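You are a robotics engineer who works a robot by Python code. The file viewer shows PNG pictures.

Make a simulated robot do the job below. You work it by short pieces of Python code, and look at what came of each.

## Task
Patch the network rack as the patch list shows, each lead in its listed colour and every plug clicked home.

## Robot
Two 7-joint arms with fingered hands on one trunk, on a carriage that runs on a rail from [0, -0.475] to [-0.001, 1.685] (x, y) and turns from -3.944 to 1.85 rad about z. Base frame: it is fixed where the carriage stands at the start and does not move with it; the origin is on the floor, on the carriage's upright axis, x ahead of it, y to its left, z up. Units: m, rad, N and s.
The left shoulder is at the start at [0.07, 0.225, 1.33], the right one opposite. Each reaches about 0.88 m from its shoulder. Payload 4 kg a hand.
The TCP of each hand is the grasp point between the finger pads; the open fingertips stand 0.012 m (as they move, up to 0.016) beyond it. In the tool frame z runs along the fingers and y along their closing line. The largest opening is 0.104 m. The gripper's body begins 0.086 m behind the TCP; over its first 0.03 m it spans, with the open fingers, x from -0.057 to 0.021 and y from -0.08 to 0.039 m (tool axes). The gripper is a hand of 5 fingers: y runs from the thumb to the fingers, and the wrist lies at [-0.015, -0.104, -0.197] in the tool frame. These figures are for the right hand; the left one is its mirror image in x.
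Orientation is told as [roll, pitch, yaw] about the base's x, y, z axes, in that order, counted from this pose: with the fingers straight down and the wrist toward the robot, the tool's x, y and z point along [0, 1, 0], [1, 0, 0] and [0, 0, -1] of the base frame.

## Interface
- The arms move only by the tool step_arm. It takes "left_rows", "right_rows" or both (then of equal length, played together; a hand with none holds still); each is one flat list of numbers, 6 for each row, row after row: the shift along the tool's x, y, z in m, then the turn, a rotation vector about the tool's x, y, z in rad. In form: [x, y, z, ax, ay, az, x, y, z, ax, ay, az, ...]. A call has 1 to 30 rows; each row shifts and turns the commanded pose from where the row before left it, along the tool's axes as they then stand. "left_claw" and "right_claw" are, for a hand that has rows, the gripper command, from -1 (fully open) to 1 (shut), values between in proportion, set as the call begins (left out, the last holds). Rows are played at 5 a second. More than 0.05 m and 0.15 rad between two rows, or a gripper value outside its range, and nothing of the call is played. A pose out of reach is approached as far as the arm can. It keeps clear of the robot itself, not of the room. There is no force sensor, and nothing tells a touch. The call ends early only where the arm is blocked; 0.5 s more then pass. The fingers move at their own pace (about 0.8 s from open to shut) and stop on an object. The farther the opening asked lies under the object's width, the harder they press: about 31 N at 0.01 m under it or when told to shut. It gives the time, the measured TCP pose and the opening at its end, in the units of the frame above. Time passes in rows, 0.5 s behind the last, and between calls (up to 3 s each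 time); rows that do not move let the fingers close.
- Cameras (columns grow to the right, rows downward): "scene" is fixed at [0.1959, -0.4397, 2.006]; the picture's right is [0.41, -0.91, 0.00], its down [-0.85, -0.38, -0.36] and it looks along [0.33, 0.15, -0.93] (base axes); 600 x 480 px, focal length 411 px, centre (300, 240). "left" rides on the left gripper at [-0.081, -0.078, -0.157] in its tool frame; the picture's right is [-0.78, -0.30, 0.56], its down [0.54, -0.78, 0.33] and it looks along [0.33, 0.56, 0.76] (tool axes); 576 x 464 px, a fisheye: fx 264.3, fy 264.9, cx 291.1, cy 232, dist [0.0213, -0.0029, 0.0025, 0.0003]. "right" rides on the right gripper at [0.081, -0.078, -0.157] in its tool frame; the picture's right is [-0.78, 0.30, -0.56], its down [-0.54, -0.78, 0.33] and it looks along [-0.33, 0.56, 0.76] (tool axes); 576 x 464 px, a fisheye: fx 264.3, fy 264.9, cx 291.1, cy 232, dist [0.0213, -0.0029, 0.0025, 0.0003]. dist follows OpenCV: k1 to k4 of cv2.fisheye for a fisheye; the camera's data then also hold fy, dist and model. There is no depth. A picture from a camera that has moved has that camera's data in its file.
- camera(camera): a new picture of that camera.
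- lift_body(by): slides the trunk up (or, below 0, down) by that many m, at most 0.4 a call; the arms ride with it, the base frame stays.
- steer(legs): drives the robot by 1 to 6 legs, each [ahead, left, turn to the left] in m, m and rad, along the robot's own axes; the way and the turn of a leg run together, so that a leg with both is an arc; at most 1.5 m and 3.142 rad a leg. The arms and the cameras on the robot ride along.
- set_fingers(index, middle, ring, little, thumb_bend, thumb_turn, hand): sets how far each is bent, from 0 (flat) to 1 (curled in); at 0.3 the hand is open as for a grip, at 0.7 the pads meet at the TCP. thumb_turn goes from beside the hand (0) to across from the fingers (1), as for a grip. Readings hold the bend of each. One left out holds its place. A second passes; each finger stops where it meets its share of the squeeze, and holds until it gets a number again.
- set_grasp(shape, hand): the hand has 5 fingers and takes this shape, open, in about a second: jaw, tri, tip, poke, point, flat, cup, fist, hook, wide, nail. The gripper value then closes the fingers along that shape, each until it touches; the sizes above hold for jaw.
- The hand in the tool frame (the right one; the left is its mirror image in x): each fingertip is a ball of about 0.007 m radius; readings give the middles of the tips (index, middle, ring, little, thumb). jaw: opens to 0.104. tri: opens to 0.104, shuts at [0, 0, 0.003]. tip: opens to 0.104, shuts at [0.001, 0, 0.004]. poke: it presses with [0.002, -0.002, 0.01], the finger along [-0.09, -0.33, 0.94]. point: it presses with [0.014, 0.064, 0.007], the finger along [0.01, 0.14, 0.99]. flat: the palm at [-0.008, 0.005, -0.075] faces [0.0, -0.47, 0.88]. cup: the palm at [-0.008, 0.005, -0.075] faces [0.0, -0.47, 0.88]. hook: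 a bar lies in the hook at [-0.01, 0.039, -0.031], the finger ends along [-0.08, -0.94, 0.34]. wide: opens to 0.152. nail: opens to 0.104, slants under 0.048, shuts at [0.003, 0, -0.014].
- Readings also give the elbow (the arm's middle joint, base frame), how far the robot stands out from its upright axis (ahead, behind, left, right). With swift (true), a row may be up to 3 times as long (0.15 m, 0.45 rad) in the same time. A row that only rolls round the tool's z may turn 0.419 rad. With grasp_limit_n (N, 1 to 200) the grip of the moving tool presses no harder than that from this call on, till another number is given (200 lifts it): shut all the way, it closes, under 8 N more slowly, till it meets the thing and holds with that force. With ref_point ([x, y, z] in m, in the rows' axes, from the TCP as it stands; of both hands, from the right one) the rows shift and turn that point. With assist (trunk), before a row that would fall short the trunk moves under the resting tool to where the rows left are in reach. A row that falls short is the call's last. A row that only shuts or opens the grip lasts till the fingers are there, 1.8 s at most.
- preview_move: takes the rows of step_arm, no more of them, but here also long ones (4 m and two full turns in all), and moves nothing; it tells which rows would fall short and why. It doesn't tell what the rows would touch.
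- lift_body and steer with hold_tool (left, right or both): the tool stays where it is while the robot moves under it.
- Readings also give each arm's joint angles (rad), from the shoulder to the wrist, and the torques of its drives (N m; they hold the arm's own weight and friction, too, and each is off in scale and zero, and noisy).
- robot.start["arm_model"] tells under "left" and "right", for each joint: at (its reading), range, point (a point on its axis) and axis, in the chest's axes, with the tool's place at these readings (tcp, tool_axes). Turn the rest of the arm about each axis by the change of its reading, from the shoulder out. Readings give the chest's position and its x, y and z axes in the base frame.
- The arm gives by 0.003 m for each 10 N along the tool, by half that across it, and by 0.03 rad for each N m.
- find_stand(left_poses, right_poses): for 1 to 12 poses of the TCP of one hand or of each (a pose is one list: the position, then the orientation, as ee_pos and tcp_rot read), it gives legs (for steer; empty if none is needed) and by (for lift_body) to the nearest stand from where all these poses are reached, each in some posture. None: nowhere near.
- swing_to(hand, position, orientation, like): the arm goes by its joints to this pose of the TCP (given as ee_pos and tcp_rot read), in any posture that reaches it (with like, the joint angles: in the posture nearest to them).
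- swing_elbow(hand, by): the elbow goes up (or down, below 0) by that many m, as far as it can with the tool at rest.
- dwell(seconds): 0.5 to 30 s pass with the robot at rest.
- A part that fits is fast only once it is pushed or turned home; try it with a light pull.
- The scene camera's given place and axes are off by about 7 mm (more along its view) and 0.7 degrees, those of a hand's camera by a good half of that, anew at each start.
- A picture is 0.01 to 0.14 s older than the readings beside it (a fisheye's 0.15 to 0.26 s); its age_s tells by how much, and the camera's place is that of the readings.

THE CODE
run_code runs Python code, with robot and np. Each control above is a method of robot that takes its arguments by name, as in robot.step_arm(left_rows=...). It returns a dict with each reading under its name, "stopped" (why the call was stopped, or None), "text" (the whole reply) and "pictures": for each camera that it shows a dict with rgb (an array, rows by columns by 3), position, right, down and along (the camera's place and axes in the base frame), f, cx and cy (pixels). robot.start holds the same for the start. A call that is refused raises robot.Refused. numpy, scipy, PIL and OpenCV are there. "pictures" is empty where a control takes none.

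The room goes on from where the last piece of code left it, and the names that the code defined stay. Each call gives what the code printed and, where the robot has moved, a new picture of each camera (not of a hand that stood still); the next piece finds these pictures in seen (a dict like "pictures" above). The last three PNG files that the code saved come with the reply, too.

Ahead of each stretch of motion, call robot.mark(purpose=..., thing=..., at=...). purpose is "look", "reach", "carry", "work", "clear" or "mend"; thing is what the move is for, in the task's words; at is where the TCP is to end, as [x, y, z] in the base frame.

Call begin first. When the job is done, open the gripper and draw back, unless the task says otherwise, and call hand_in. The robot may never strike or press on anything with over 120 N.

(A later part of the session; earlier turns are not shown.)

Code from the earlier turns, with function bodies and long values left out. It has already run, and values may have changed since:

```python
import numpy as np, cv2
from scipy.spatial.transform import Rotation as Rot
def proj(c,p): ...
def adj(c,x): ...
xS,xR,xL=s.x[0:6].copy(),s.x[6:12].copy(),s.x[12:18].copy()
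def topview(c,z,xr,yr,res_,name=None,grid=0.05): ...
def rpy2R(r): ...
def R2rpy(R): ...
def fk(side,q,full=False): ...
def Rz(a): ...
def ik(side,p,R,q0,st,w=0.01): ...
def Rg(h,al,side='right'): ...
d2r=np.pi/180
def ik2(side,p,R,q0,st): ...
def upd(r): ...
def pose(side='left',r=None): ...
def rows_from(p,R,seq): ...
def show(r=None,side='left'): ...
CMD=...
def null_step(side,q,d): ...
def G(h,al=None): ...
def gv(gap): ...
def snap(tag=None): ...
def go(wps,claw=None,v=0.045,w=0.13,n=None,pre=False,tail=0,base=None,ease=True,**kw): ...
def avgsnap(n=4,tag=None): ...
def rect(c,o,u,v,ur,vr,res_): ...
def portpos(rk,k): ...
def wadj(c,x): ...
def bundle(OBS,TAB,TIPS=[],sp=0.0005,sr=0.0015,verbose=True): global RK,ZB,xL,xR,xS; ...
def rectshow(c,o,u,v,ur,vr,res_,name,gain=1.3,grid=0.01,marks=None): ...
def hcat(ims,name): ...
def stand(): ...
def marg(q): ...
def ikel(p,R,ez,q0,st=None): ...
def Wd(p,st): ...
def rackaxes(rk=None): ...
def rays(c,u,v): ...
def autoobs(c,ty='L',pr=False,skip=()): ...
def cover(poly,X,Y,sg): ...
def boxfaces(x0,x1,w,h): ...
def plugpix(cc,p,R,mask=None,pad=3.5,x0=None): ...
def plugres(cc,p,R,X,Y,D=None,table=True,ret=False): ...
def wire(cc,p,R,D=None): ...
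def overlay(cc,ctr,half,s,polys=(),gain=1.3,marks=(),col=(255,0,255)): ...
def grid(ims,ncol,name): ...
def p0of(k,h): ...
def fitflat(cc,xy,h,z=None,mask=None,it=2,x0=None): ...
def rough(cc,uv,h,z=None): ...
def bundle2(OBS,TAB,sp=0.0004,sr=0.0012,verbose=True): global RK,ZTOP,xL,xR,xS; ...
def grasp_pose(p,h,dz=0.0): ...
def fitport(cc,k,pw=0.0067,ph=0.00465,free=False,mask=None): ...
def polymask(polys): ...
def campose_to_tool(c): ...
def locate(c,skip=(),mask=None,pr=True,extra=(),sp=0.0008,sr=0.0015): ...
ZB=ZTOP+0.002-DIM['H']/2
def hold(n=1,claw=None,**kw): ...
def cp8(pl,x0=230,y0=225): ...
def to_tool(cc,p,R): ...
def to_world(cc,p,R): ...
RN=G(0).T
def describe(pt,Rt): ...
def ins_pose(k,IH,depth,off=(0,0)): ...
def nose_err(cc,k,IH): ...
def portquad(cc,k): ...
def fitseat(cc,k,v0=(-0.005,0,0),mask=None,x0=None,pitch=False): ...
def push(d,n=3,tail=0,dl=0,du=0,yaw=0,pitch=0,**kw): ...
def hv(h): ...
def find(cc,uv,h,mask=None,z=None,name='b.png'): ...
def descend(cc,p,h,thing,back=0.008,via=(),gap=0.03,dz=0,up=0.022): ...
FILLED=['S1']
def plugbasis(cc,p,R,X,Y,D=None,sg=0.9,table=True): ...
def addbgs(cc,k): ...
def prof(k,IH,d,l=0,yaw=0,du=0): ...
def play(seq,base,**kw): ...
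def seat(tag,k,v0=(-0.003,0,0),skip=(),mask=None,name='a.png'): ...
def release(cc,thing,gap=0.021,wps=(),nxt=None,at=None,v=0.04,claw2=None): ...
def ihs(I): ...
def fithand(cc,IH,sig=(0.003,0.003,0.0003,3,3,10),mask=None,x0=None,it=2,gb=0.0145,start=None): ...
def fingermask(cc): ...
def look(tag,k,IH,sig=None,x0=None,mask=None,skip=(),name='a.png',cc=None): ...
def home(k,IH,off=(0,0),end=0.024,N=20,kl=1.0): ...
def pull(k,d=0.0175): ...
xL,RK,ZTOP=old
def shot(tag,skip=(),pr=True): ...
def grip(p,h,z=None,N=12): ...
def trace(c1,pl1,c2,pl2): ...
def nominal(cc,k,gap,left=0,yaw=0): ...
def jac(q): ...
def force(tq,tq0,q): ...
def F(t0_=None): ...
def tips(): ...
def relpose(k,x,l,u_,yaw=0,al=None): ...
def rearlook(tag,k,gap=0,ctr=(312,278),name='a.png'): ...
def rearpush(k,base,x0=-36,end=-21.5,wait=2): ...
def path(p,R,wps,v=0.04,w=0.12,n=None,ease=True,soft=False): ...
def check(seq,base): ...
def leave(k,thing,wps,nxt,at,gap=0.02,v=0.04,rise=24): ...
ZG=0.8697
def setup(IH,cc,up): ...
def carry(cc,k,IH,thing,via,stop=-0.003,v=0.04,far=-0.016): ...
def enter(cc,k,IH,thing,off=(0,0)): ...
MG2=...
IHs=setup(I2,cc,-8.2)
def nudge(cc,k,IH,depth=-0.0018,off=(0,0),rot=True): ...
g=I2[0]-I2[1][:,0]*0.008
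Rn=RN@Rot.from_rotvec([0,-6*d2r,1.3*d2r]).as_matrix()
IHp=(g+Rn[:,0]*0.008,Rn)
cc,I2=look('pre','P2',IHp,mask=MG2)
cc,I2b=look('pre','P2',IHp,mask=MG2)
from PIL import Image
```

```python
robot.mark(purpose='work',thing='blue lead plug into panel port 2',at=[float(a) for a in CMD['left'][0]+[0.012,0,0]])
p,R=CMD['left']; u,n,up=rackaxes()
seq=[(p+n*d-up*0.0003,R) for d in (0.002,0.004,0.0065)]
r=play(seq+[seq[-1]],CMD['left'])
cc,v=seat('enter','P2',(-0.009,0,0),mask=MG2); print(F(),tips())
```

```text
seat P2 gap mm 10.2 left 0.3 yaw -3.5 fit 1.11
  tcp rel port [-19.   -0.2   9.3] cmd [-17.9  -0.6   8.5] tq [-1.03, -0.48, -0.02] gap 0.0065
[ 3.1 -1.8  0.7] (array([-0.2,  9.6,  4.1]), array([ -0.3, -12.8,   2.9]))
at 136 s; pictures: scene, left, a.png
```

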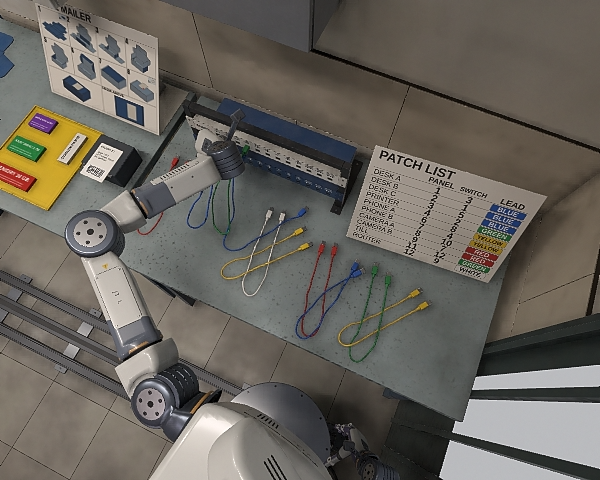

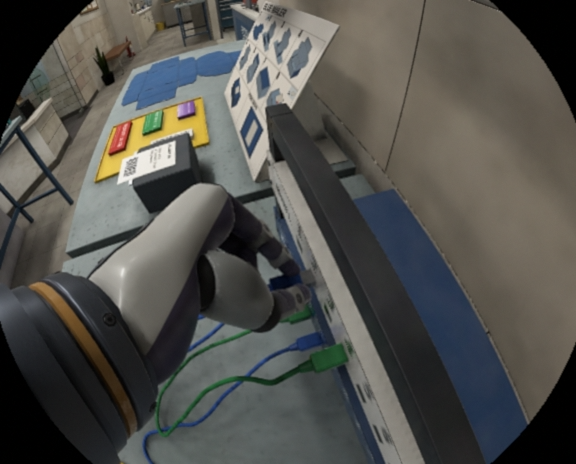

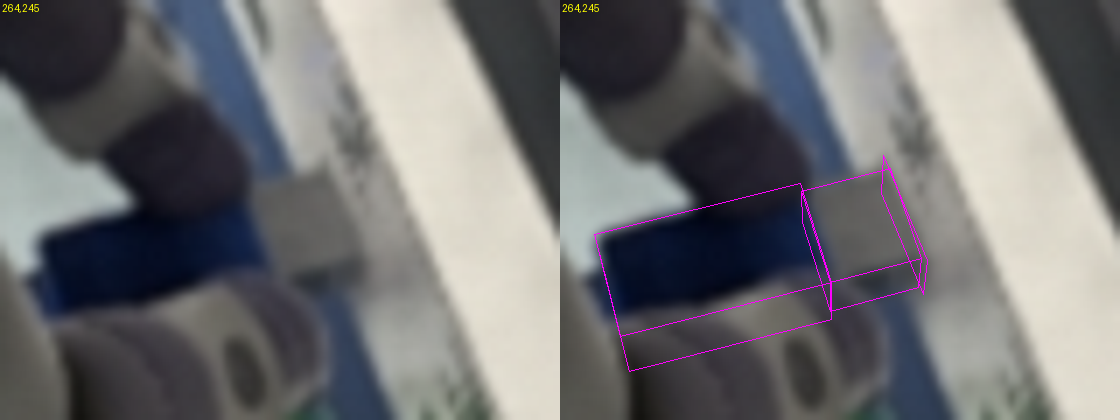

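```python
p,R=CMD['left']
seq=[(p+n*d-up*dz_,R) for d,dz_ in ((0.002,0.0003),(0.004,0.0006))]
r=play(seq+[seq[-1]],CMD['left'],grasp_limit_n=12)
cc,v=seat('enter','P2',(-0.008,0,0),mask=MG2); print(F(),tips())
```

```text
seat P2 gap mm 7.0 left -1.9 yaw -4.6 fit 1.24
  tcp rel port [-15.5  -0.6   6.8] cmd [-13.9  -0.6   7.9] tq [-1.01, -0.76, 0.0] gap 0.0075
[ 4.3 -2.3  0.4] (array([-0.2,  9.6,  4.1]), array([ -0.8, -12.6,   2.6]))
at 137 s; pictures: scene, left, a.png
```

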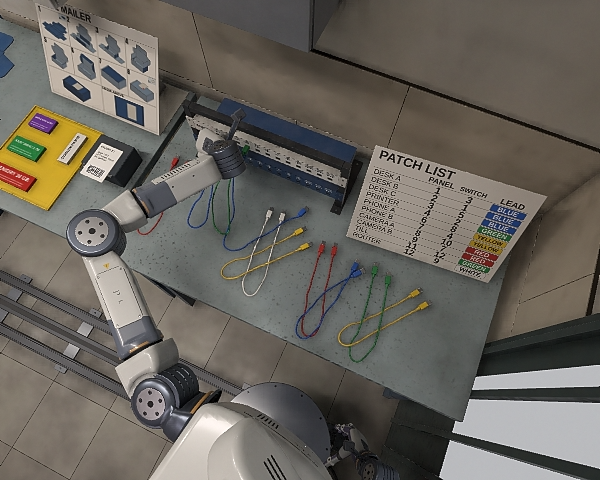

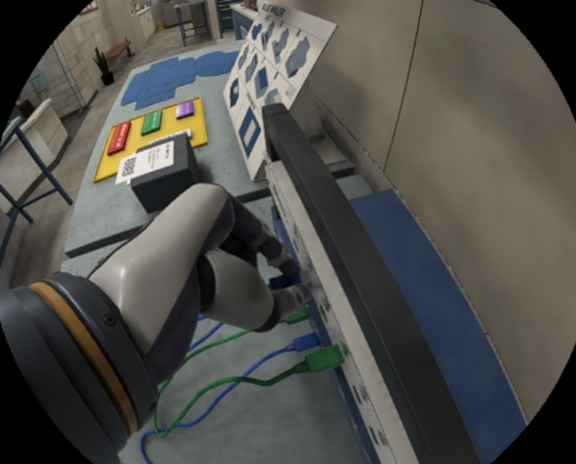

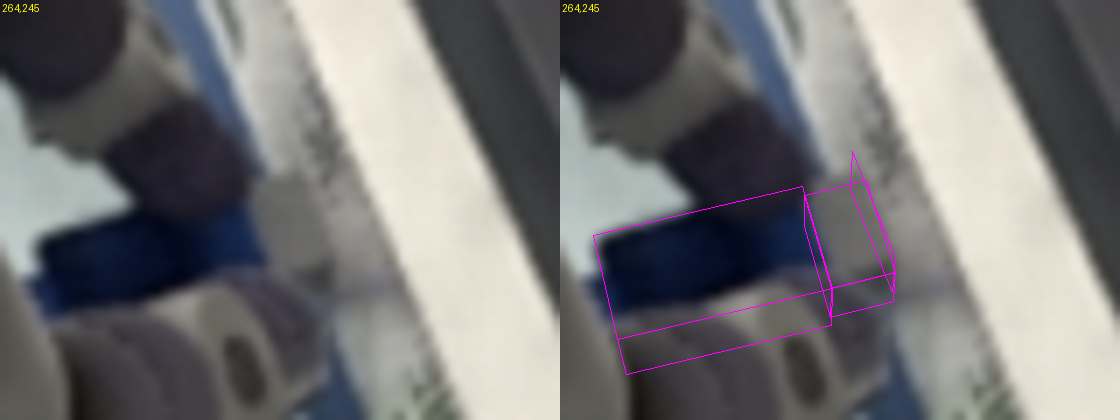

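```python
p,R=CMD['left']
seq=[(p+n*d-up*dz_,R) for d,dz_ in ((0.0018,0.0001),(0.0035,0.0002))]
r=play(seq,CMD['left'])
cc,v=seat('enter','P2',(-0.005,0,0),mask=MG2); print(F(),tips())
print(CMD['left'][0]-portpos(RK,'P2'))
```

```text
seat P2 gap mm 6.0 left 1.8 yaw 1.5 fit 1.33
  tcp rel port [-13.1  -0.3   7.6] cmd [-10.4  -0.6   7.7] tq [-1.35, -1.37, 0.08] gap 0.0075
[ 8.6 -1.9 -0.1] (array([-0.2,  9.6,  4.1]), array([ -0.4, -11.8,   3.1]))
[-0.01039654 -0.00061925  0.00769932]
at 138 s; pictures: scene, a.png
```

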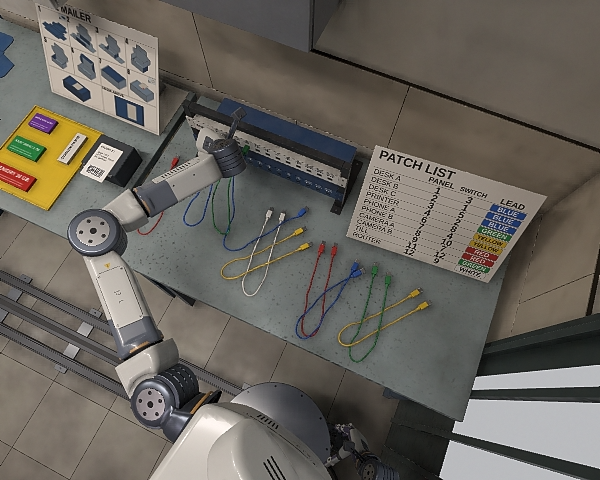

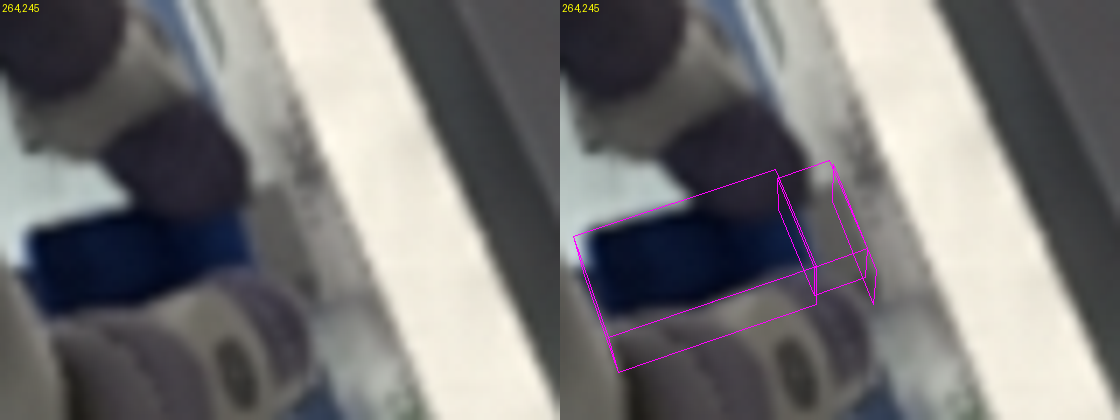

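```python
k='P2'
p,R=CMD['left']
robot.mark(purpose='work',thing='blue lead plug into panel port 2',at=[float(a) for a in relpose(k,-31,0,3.3,3)[0]])
p1=p-n*0.002
seq=[(p1,R),(p1-n*0.001,R)]+path(p1-n*0.001,R,[relpose(k,-40.5,0,3.3,3)],v=0.012,w=0.05,soft=False)
seq+=[seq[-1]]
r=play(seq,CMD['left'],left_claw=gv(0.019))
cc=rearlook('rear',k,gap=0.0055)
```

```text
tcp rel port [-40.2   0.3   4.7] cmd [-40.5  -0.    3.3] F [-0.1 -1.1  0.2] tips (array([ 0.2, 16.3,  4.6]), array([  0. , -16.3,   2.5])) gap 0.0185 ports 8
at 140 s; pictures: scene, left, a.png
```

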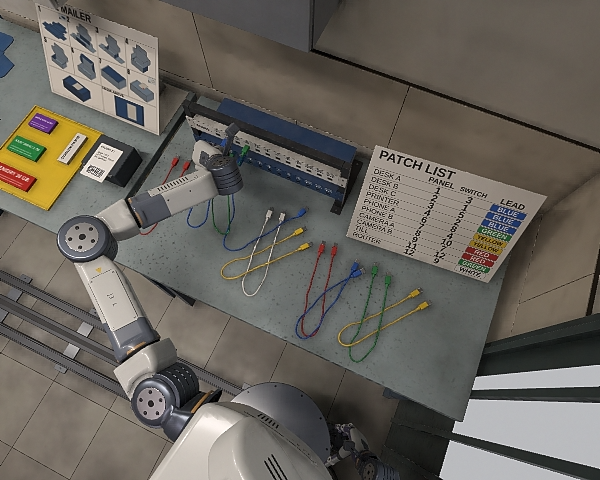

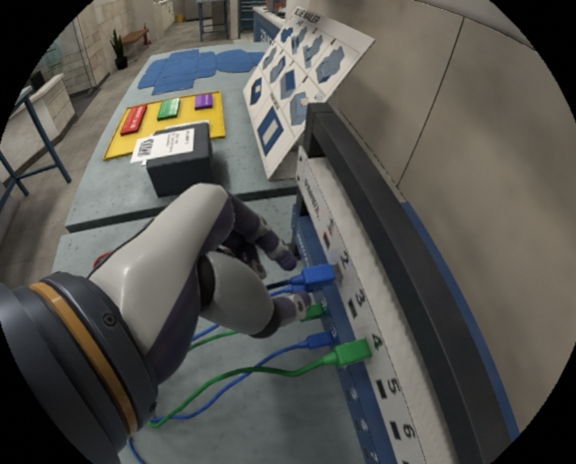

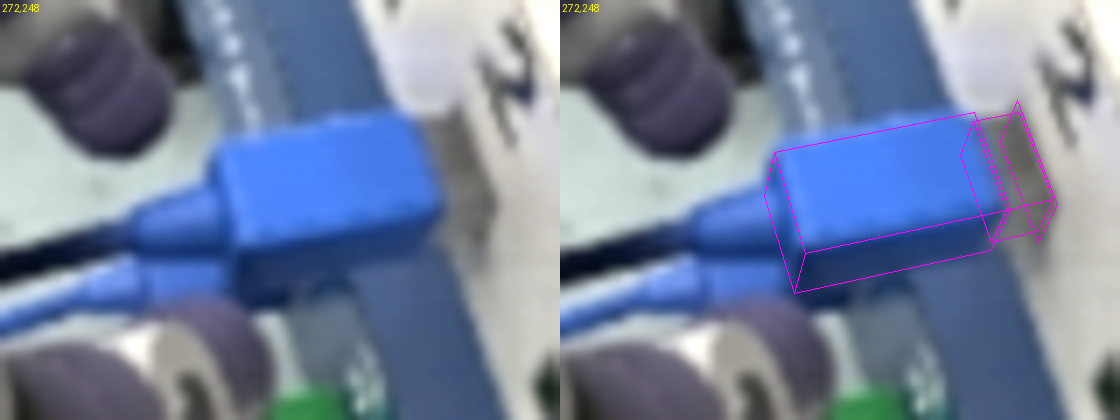

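```python
rearpush(k,CMD['left'],x0=-40.5,end=-21.5)
cc=rearlook('pushed',k,gap=0.0)
```

```text
tcp rel port [-32.3  -1.4   6.1] cmd [-21.5  -5.5   2.5] F [20.6 -7.2 -2.6] tips (array([-1.3,  7.7,  4.9]), array([ 3. , -8.6,  3.7])) gap 0.0 ports 7
at 143 s; pictures: scene, left, a.png
```

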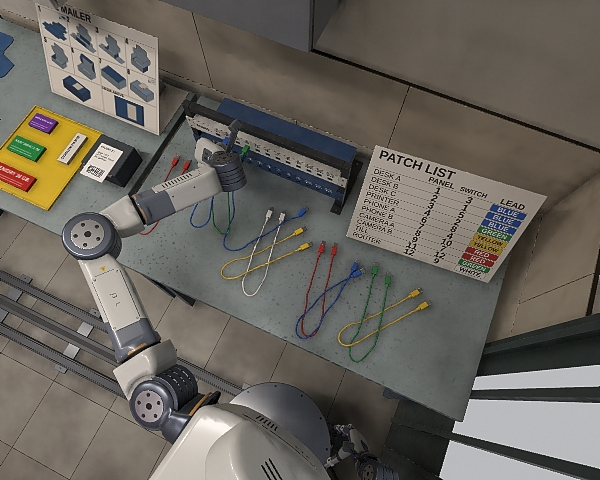

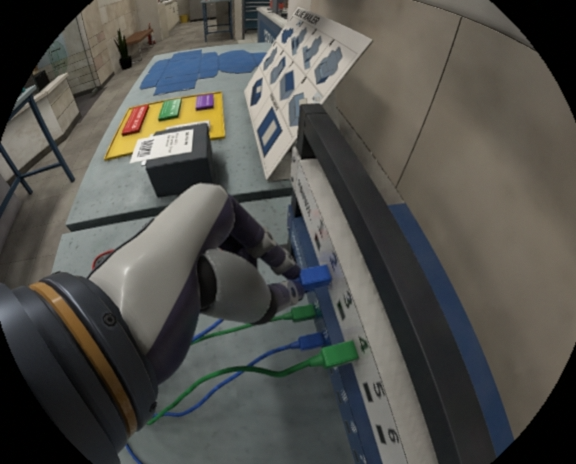

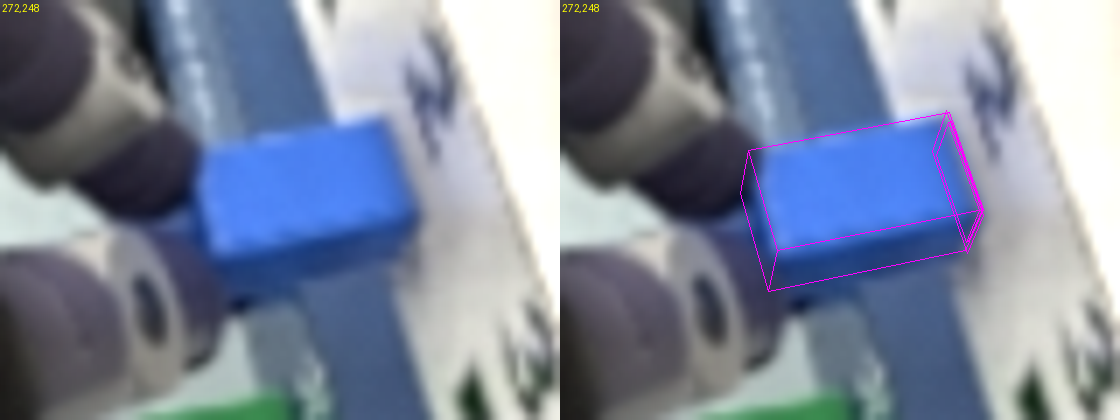

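```python
FILLED.append('P2')
```

```text
at 143 s; pictures: none, as the robot has not moved
```

```python
def scn(n=4):
    cs=[robot.camera(camera='scene')['pictures']['scene'] for i in range(n)]
    c=dict(cs[-1]); c['rgb']=np.mean([np.asarray(a['rgb'],float) for a in cs],0); return adj(c,xS)
def top(name='b.png',xr=(0.32,0.78),yr=(-0.72,0.26),res=0.0008,gain=1.4):
    sc=scn(); sc['rgb']=np.clip(sc['rgb']*gain,0,255); topview(sc,ZB,xr,yr,res,name); return sc
sc=top()
topview(sc,ZB,(0.55,0.76),(-0.35,-0.05),0.0003,'c.png',grid=0.02);
```

```text
at 143 s; pictures: b.png, c.png
```

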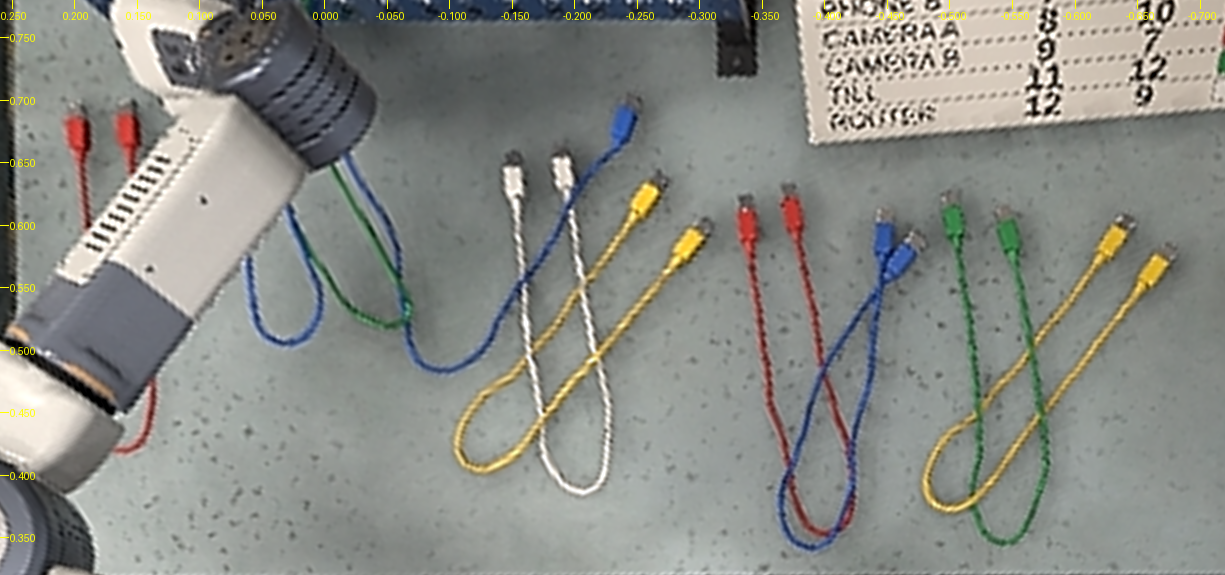

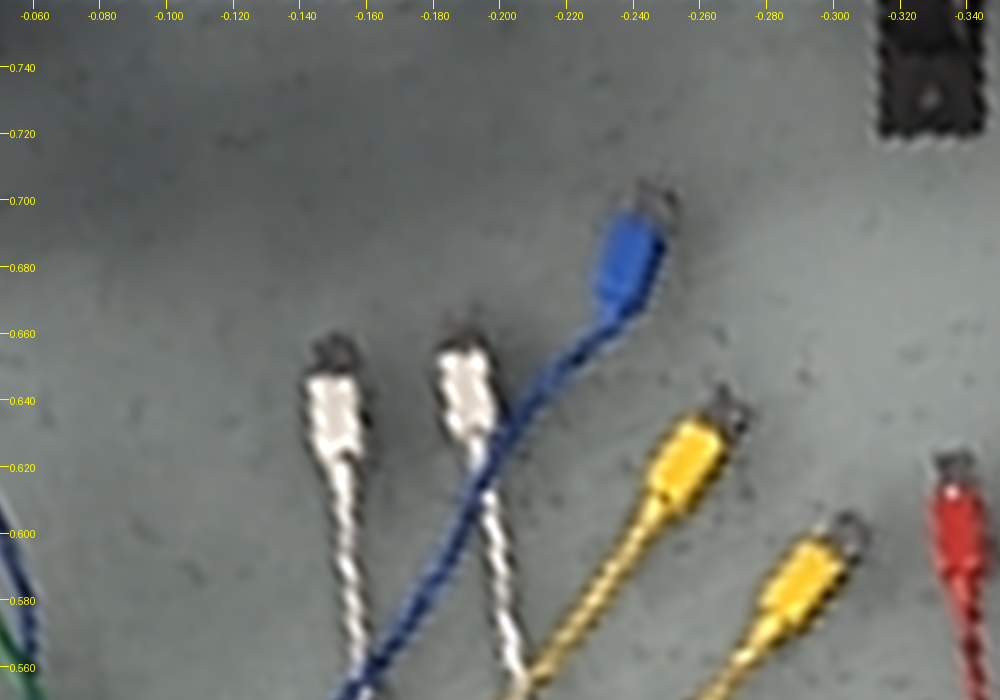

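```python
def hov(pb,h,z=0.945):
    "pb: boot centre"
    return np.r_[np.array(pb[:2])+hv(h)[:2]*(0.0115-0.03),z],G(h)
pb=np.array([0.681,-0.239,ZB]); h=-22
H_=hov(pb,h)
leave('P2','blue lead plug in panel port 2',[(np.array([0.685,-0.04,1.058]),G(-3)),(np.array([0.672,-0.14,1.03]),G(-12)),H_],'blue lead plug for panel port 1',np.r_[pb[:2],ZG],gap=0.022)
cc=shot('hover',pr=True)
p,h=find(cc,proj(cc,pb),h)
```

```text
rows 14 q [ 1.79  0.86 -2.07  1.96 -2.47  1.46 -0.26] el [0.3746, -0.0024, 1.1997] t 147.4
  locate ['P5', 'P6', 'P7', 'P8', 'P9', 'P10', 'P11', 'P12', 'S4', 'S5', 'S6', 'S7', 'S8', 'S9', 'S10', 'S11', 'S12'] [ 1.9  1.2  0.4 -0.2 -1.  -2.6] rms 0.26 tcp [ 0.6636 -0.2321  0.9453]
  plug [ 0.693  -0.2396  0.8646] -38.5 fit 0.7
at 147 s; pictures: scene, left, b.png
```

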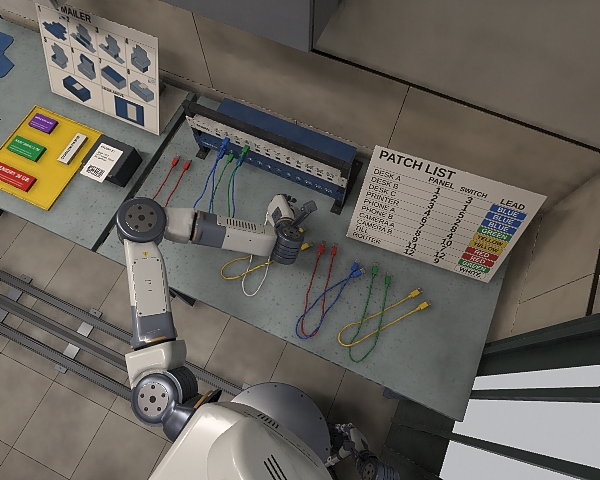

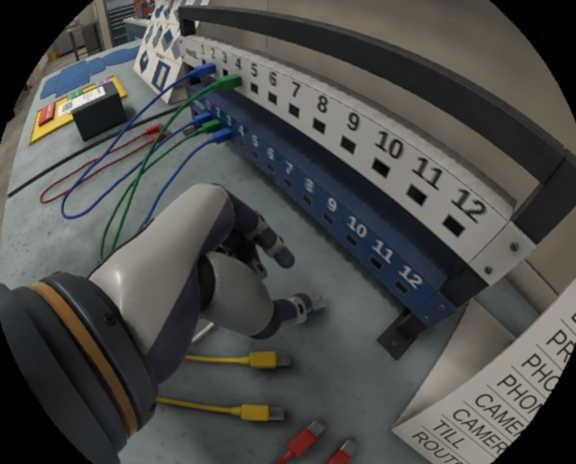

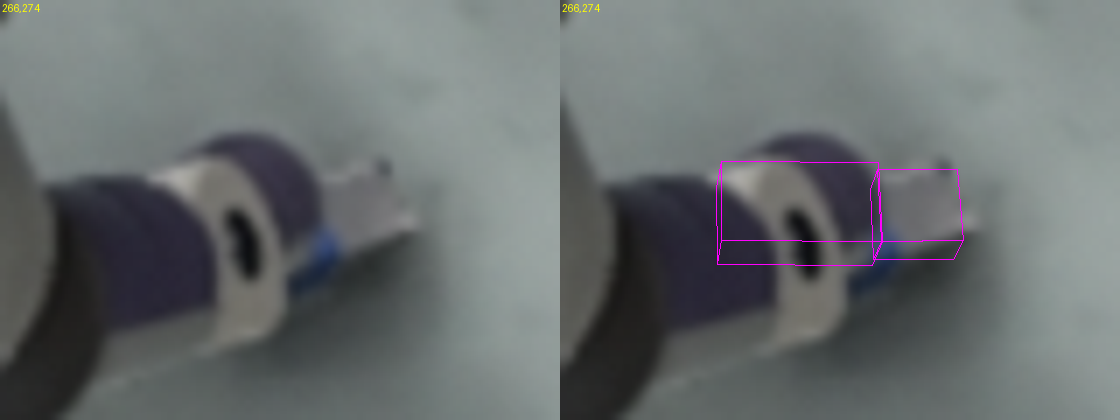

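```python
def approach(p,h,base,back=0.012,up=0.024,gap=0.03,via=()):
    tp,tR=grasp_pose(p,h); tp[2]=ZG
    seq=path(*base,list(via)+[(tp-hv(h)*back+[0,0,up],tR)],v=0.04,w=0.13,soft=True); seq+=[seq[-1]]
    check(seq,base); play(seq,base,left_claw=gv(gap)); return shot('near',pr=False)
p=np.array([0.693,-0.2405,ZB]); h=-22
cc=approach(p,h,cc['tool'])
p,h=find(cc,proj(cc,p-hv(h)*0.0115),h)
```

```text
plug [ 0.692  -0.2416  0.8646] -20.2 fit 0.47
at 148 s; pictures: scene, left, b.png
```

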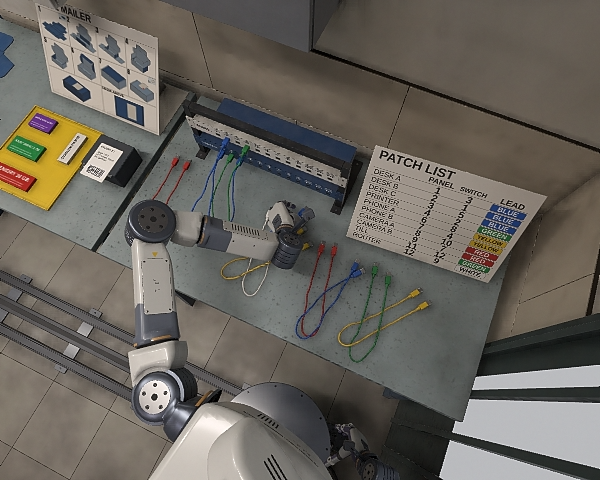

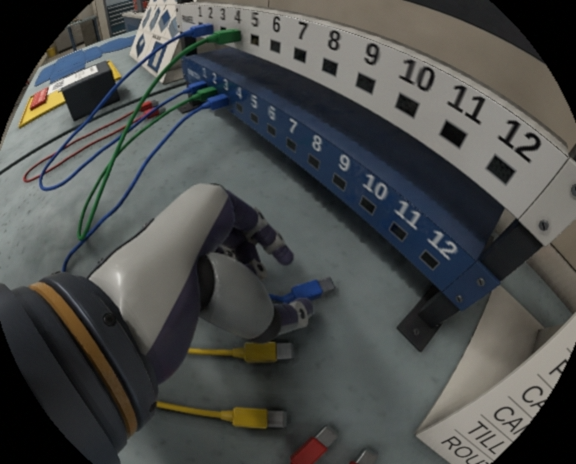

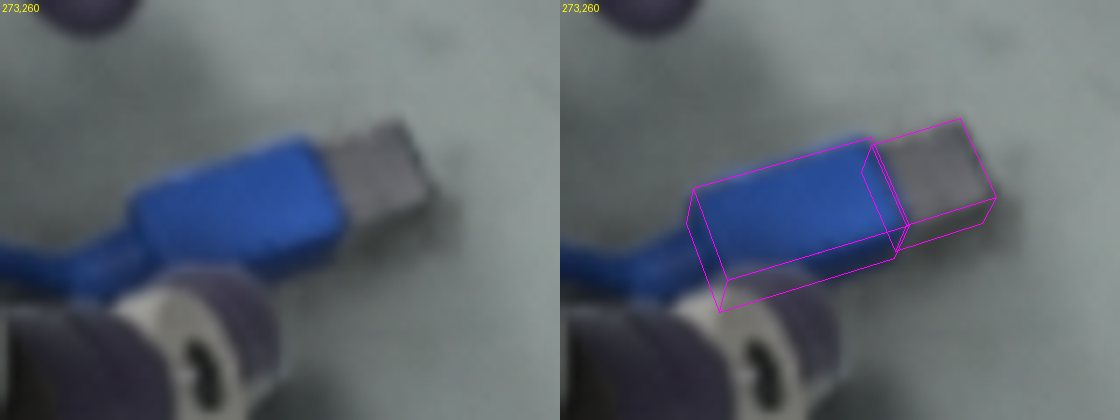

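```python
def down(cc,p,h,thing,gap=0.03,dz=0):
    tp,tR=grasp_pose(p,h); tp[2]=ZG+dz
    robot.mark(purpose='reach',thing=thing,at=[float(a) for a in tp])
    p0,R0_=cc['tool']; d=p0-tp; dh=hv(h)*(d@hv(h)); dl=d-dh-[0,0,d[2]]
    seq=[(tp+dh*0.55+dl*0.3+[0,0,d[2]*0.7],tR),(tp+dh*0.2+[0,0,d[2]*0.35],tR),(tp+dh*0.03+[0,0,0.003],tR),(tp,tR)]
    check(seq,(p0,R0_)); r=play(seq,(p0,R0_),left_claw=gv(gap))
    print('  down: err',((pose()[0]-tp)*1000).round(1),(Rot.from_matrix(pose()[1]@tR.T).as_rotvec()*1000).round(0),'q',np.round(r['left_joint angles'],2),'gap',r['left_finger_gap'])
down(cc,p,h,'blue lead plug for panel port 1')
cc,IH=grip(p,h,N=20)
```

```text
down: err [0.2 2.3 2.6] [6. 3. 3.] q [ 1.65  0.76 -2.11  1.82 -2.56  1.4  -0.14] gap 0.0302
  gap 0.0049 tips [-0.0007, 0.0112, 0.0053] [-0.0012, -0.0115, 0.0021] tq [12.79, 0.08, 4.04, 0.19, -0.11, 0.17, -0.23] t 151.7
  moved [1.6 1.7 0. ] 1.3 in hand [16.4  2.  -7.8] [-0.2 -0.1  1.2] 0.71 tcp z 0.8724 ports 18
at 152 s; pictures: scene, left, a.png
```

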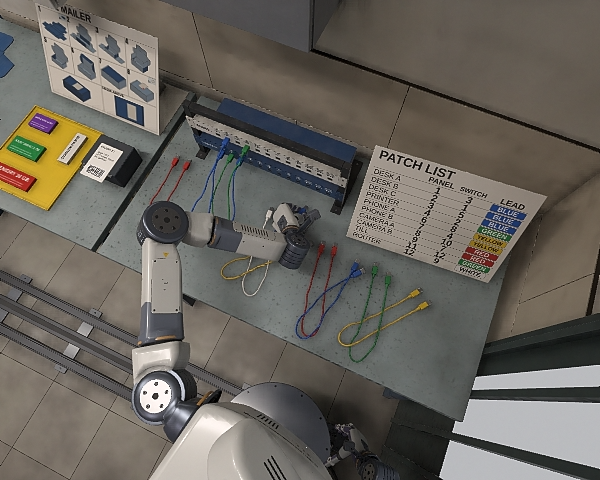

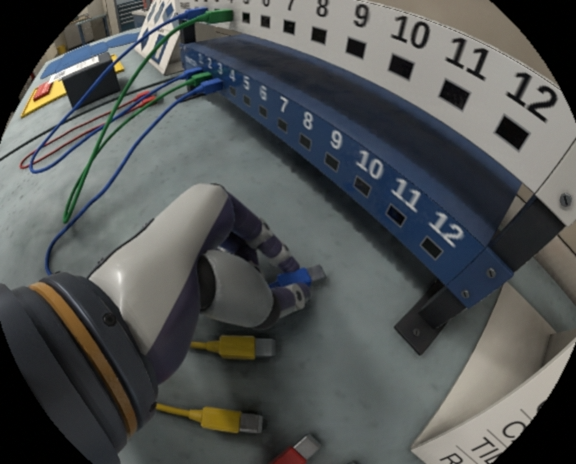

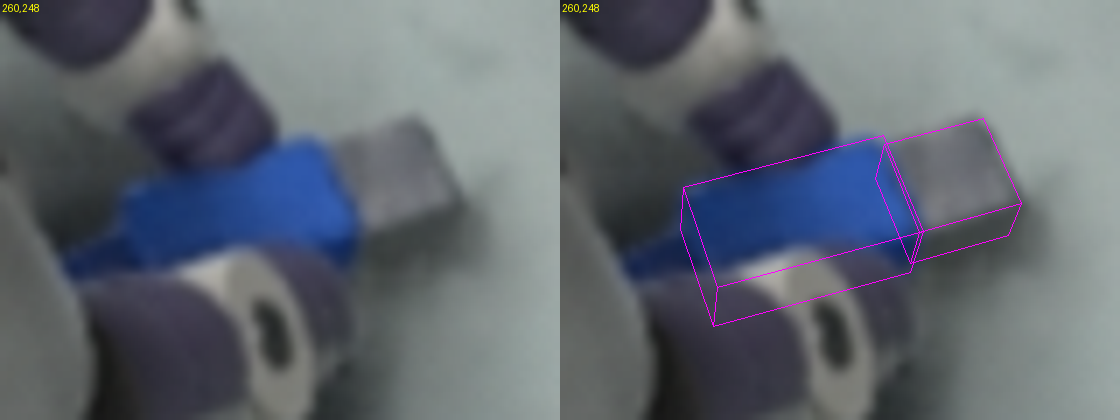

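```python
def carry(cc,k,IH,thing,via,stop=-0.003,v=0.04,far=-0.016,N=12):
    robot.mark(purpose='carry',thing=thing,at=[float(a) for a in ins_pose(k,IH,0.012)[0]])
    p0,R0_=CMD['left']; seq=path(p0,R0_,list(via)+[ins_pose(k,IH,far)],v=v,w=0.12)
    seq+=[ins_pose(k,IH,stop+(far-stop)*0.45),ins_pose(k,IH,stop+(far-stop)*0.1),ins_pose(k,IH,stop),ins_pose(k,IH,stop)]
    check(seq,(p0,R0_)); r=play(seq,(p0,R0_),left_claw=1.0,grasp_limit_n=N)
    print('  carry rows',len(seq),'q',np.round(r['left_joint angles'],2),'gap',r['left_finger_gap'],'t',r['clock'])
k='P1'; th='blue lead plug into panel port 1'
A=np.array
carry(cc,k,IH,th,[(A([0.668,-0.23,0.905]),G(-20)),(A([0.655,-0.15,1.01]),G(-13)),(A([0.668,-0.04,1.055]),G(-5)),(A([0.685,0.035,1.048]),G(-1))])
cc,I2=look('pre',k,IH)
```

```text
carry rows 15 q [ 1.97  1.22 -2.06  1.61 -2.37  1.33 -0.66] gap 0.0038 t 154.8
  in hand [16.4  2.  -7.8] [-3.1 -0.1  4.3] fit 1.22 shift [-0.1 -0.7 -0. ] | free [16.4  1.8 -7.6] [-5.6 -0.7  3.8] | tips [-1.2 12.4  4.9] [ -1.5 -11.9   4.5]
  nose (in,left,up) mm [-2.8  0.3 -0.2] rot deg [-2.8 -0.1  3.3] tq [-1.0, 0.09, -0.05] ports 4
at 155 s; pictures: scene, left, a.png
```

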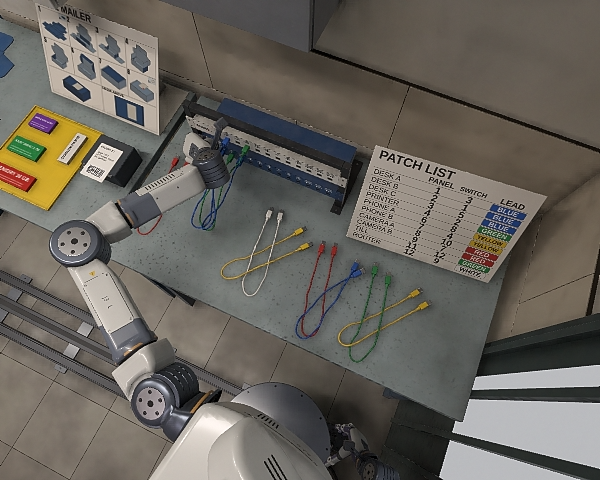

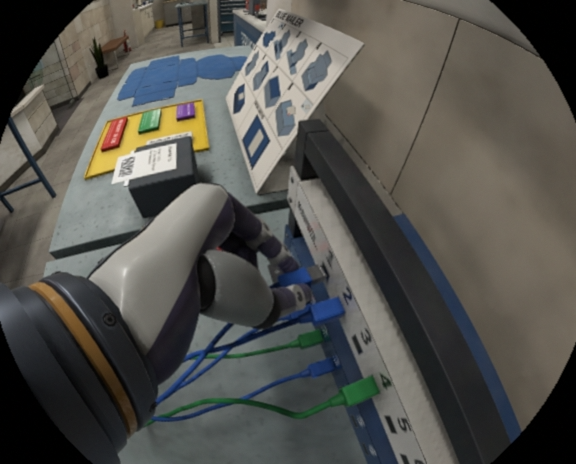

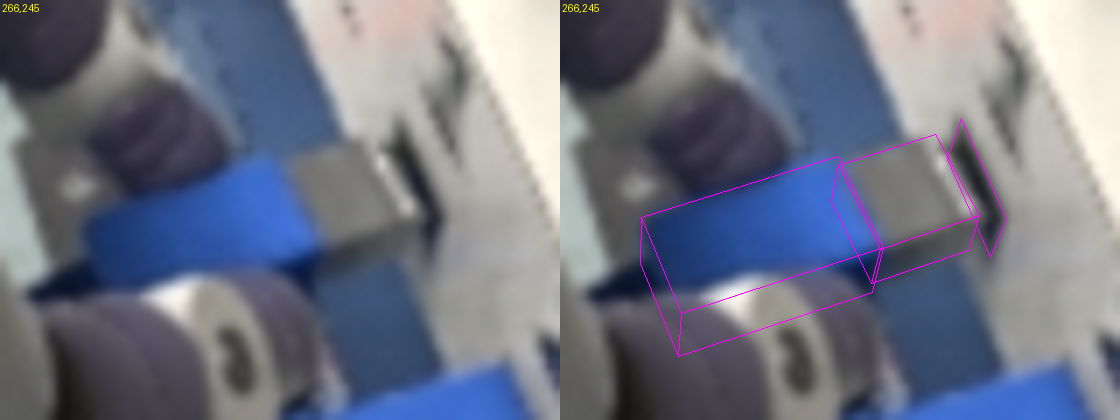

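```python
nudge(cc,k,I2)
cc,I2=look('pre',k,I2)
```

```text
in hand [16.4  1.8 -7.8] [-3.5 -0.2  2.4] fit 0.83 shift [0.2 0.2 0. ] | free [16.3  1.6 -7.7] [-4.6 -0.8  2.1] | tips [-1.2 12.4  4.9] [ -1.5 -12.1   4.4]
  nose (in,left,up) mm [-1.9 -0.8  0.7] rot deg [-0.7  0.1 -1.8] tq [-0.96, 0.01, -0.05] ports 4
at 156 s; pictures: scene, left, a.png
```

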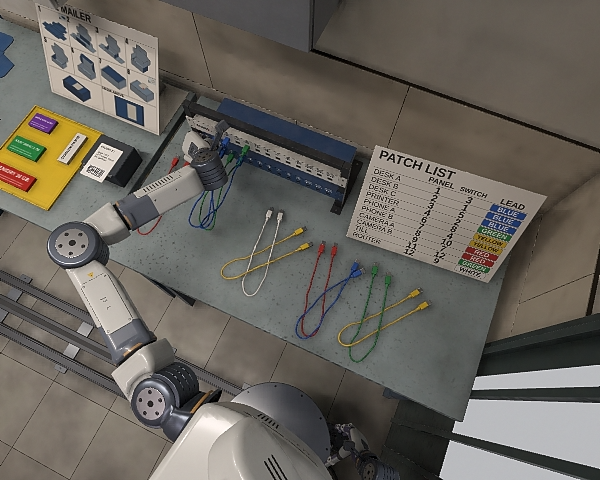

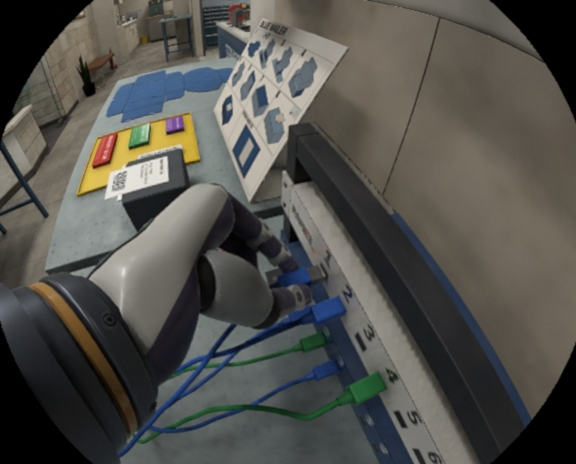

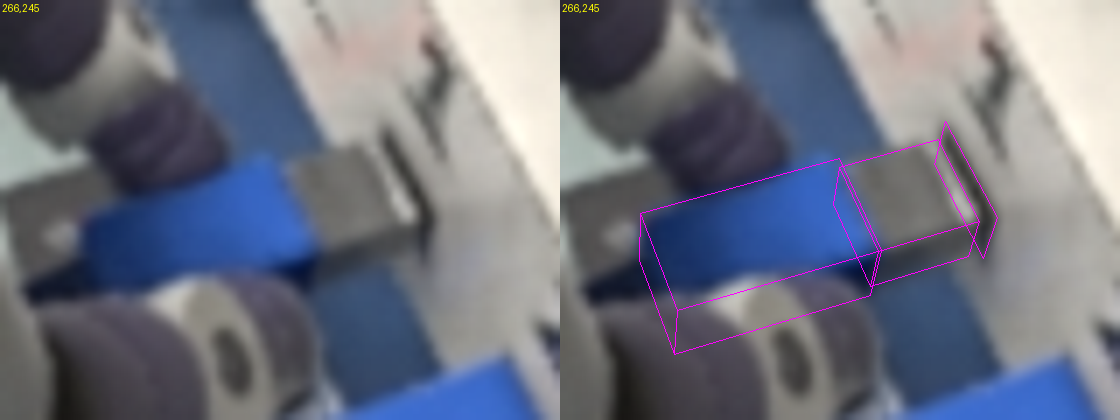

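```python
cc,v=enter(cc,k,I2,th,off=(-0.0002,0.0001))
```

```text
seat P1 gap mm 9.8 left -0.3 yaw 0.5 fit 0.93
  tcp rel port [-24.7  -1.5   7. ] cmd [-21.9  -3.    7.9] tq [-1.02, -0.35, -0.07] gap 0.0049
  F [ 2.8 -1.4  0.2] (array([-1.4, 10.9,  5.1]), array([ -0.1, -11.9,   2.9]))
at 157 s; pictures: scene, left, a.png
```

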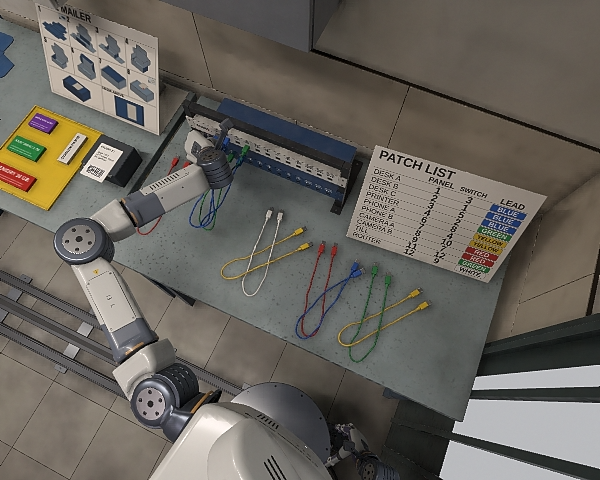

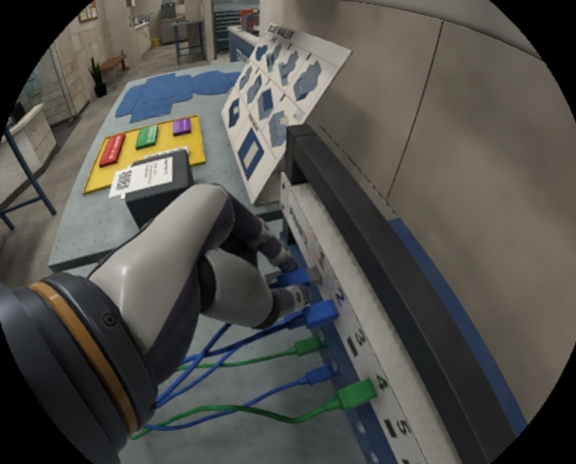

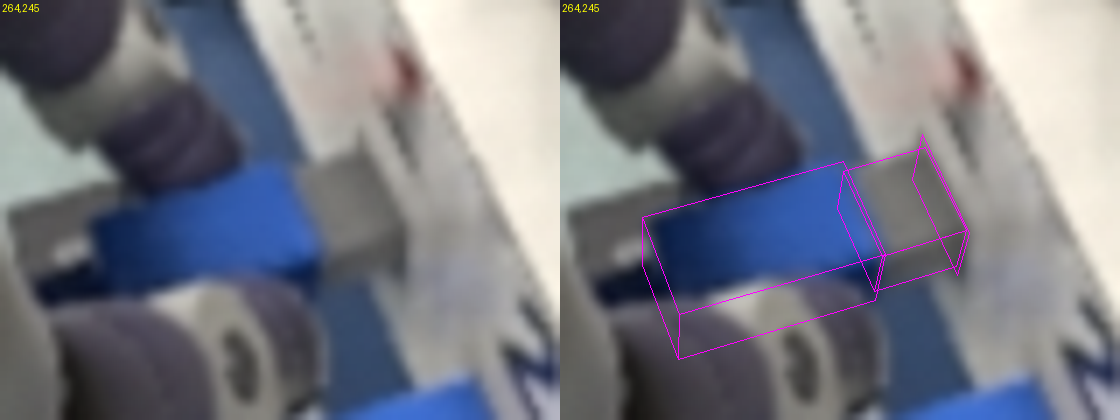

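```python
def deepen(k,IH,off=(0,0),ds=((0.0100,-0.0020,1.5),(0.0130,-0.0026,2.0))):
    play([prof(k,IH,d,off[0]+l,y,off[1]) for d,l,y in ds],CMD['left'])
    cc,v=seat('deep',k,(-0.005,0,0)); print('  F',F(),tips()); return cc,v
cc,v=deepen(k,I2)
```

```text
seat P1 gap mm 6.2 left -0.5 yaw -1.9 fit 1.08
  tcp rel port [-20.   -1.3   6.8] cmd [-15.4  -4.2   7.8] tq [-1.22, -1.16, 0.05] gap 0.0044
  F [ 8.  -1.8 -0.8] (array([-0.4, 12.8,  4.6]), array([  1. , -11. ,   3.1]))
at 158 s; pictures: scene, left, a.png
```

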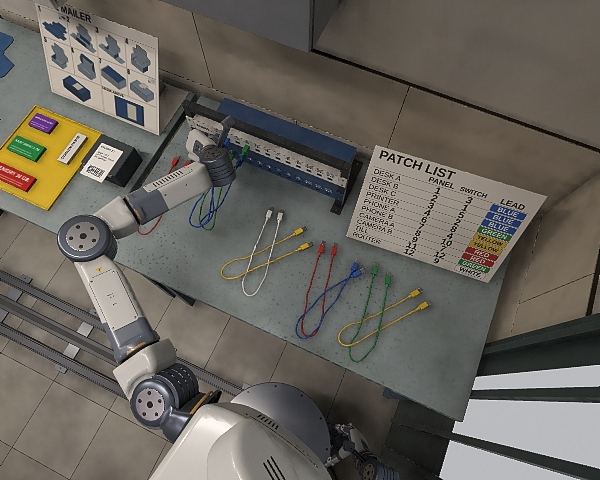

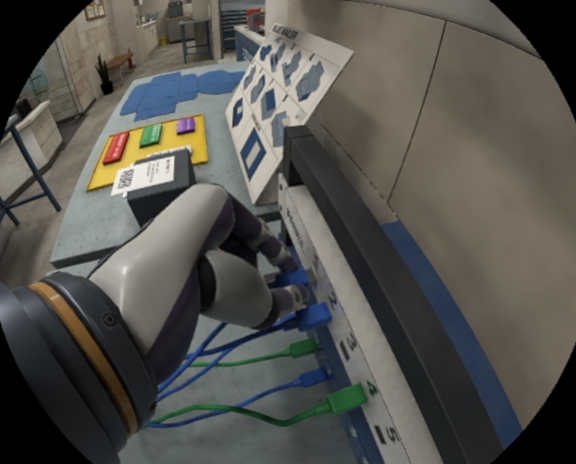

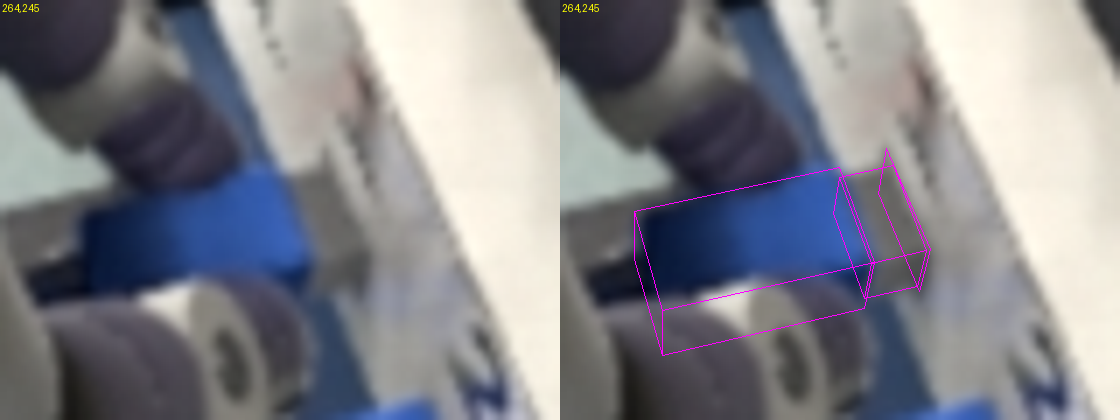

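```python
def behind(cc,k,gap,og=0.019):
    u,n,up=rackaxes(); p,R=CMD['left']; pt,Rt=cc['tool']
    x=-(35+gap*1000); p1=p+(pt-p)*0.7
    seq=[(p1,R),(pt-n*0.001,R)]+path(pt-n*0.001,R,[relpose(k,x,0,3.3,3)],v=0.012,w=0.05)
    seq+=[seq[-1]]
    play(seq,CMD['left'],left_claw=gv(og)); return rearlook('rear',k,gap=gap),x
cc,x=behind(cc,k,0.006)
```

```text
tcp rel port [-41.5   0.2   2.6] cmd [-41.    0.    3.3] F [ 0.5 -0.9  0. ] tips (array([ 0.4, 17.1,  4.4]), array([  0. , -17.9,   2.9])) gap 0.0184 ports 4
at 160 s; pictures: scene, left, a.png
```

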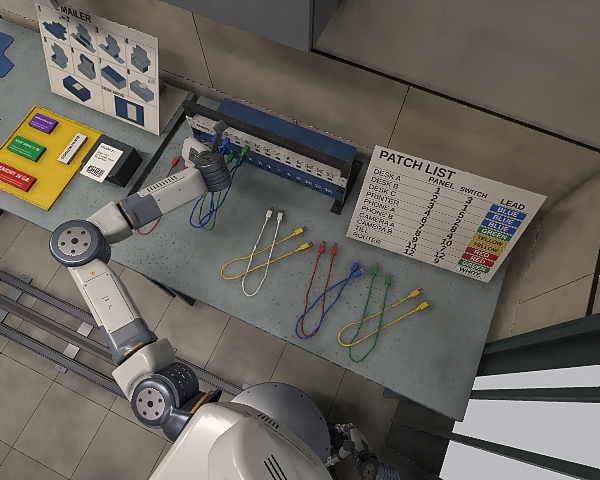

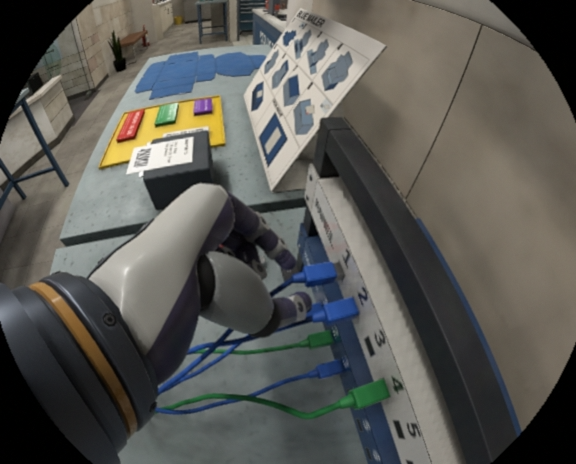

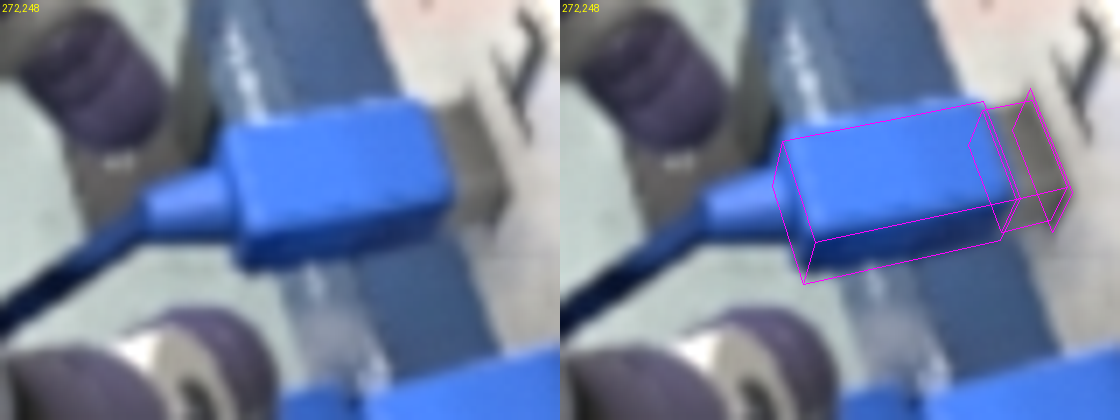

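```python
rearpush(k,CMD['left'],x0=x,end=-21.5)
cc=rearlook('pushed',k,gap=0.0)
sc=top()
topview(sc,ZB,(0.5,0.66),(-0.58,-0.3),0.00025,'c.png',grid=0.02);
```

```text
tcp rel port [-32.   -0.3   2.2] cmd [-21.5  -5.5   2.5] F [20.1 -4.2  2.5] tips (array([-1.4,  4.9,  5.9]), array([ 4.2, -7.3,  2.8])) gap 0.0 ports 3
at 162 s; pictures: scene, left, a.png, b.png, c.png
```

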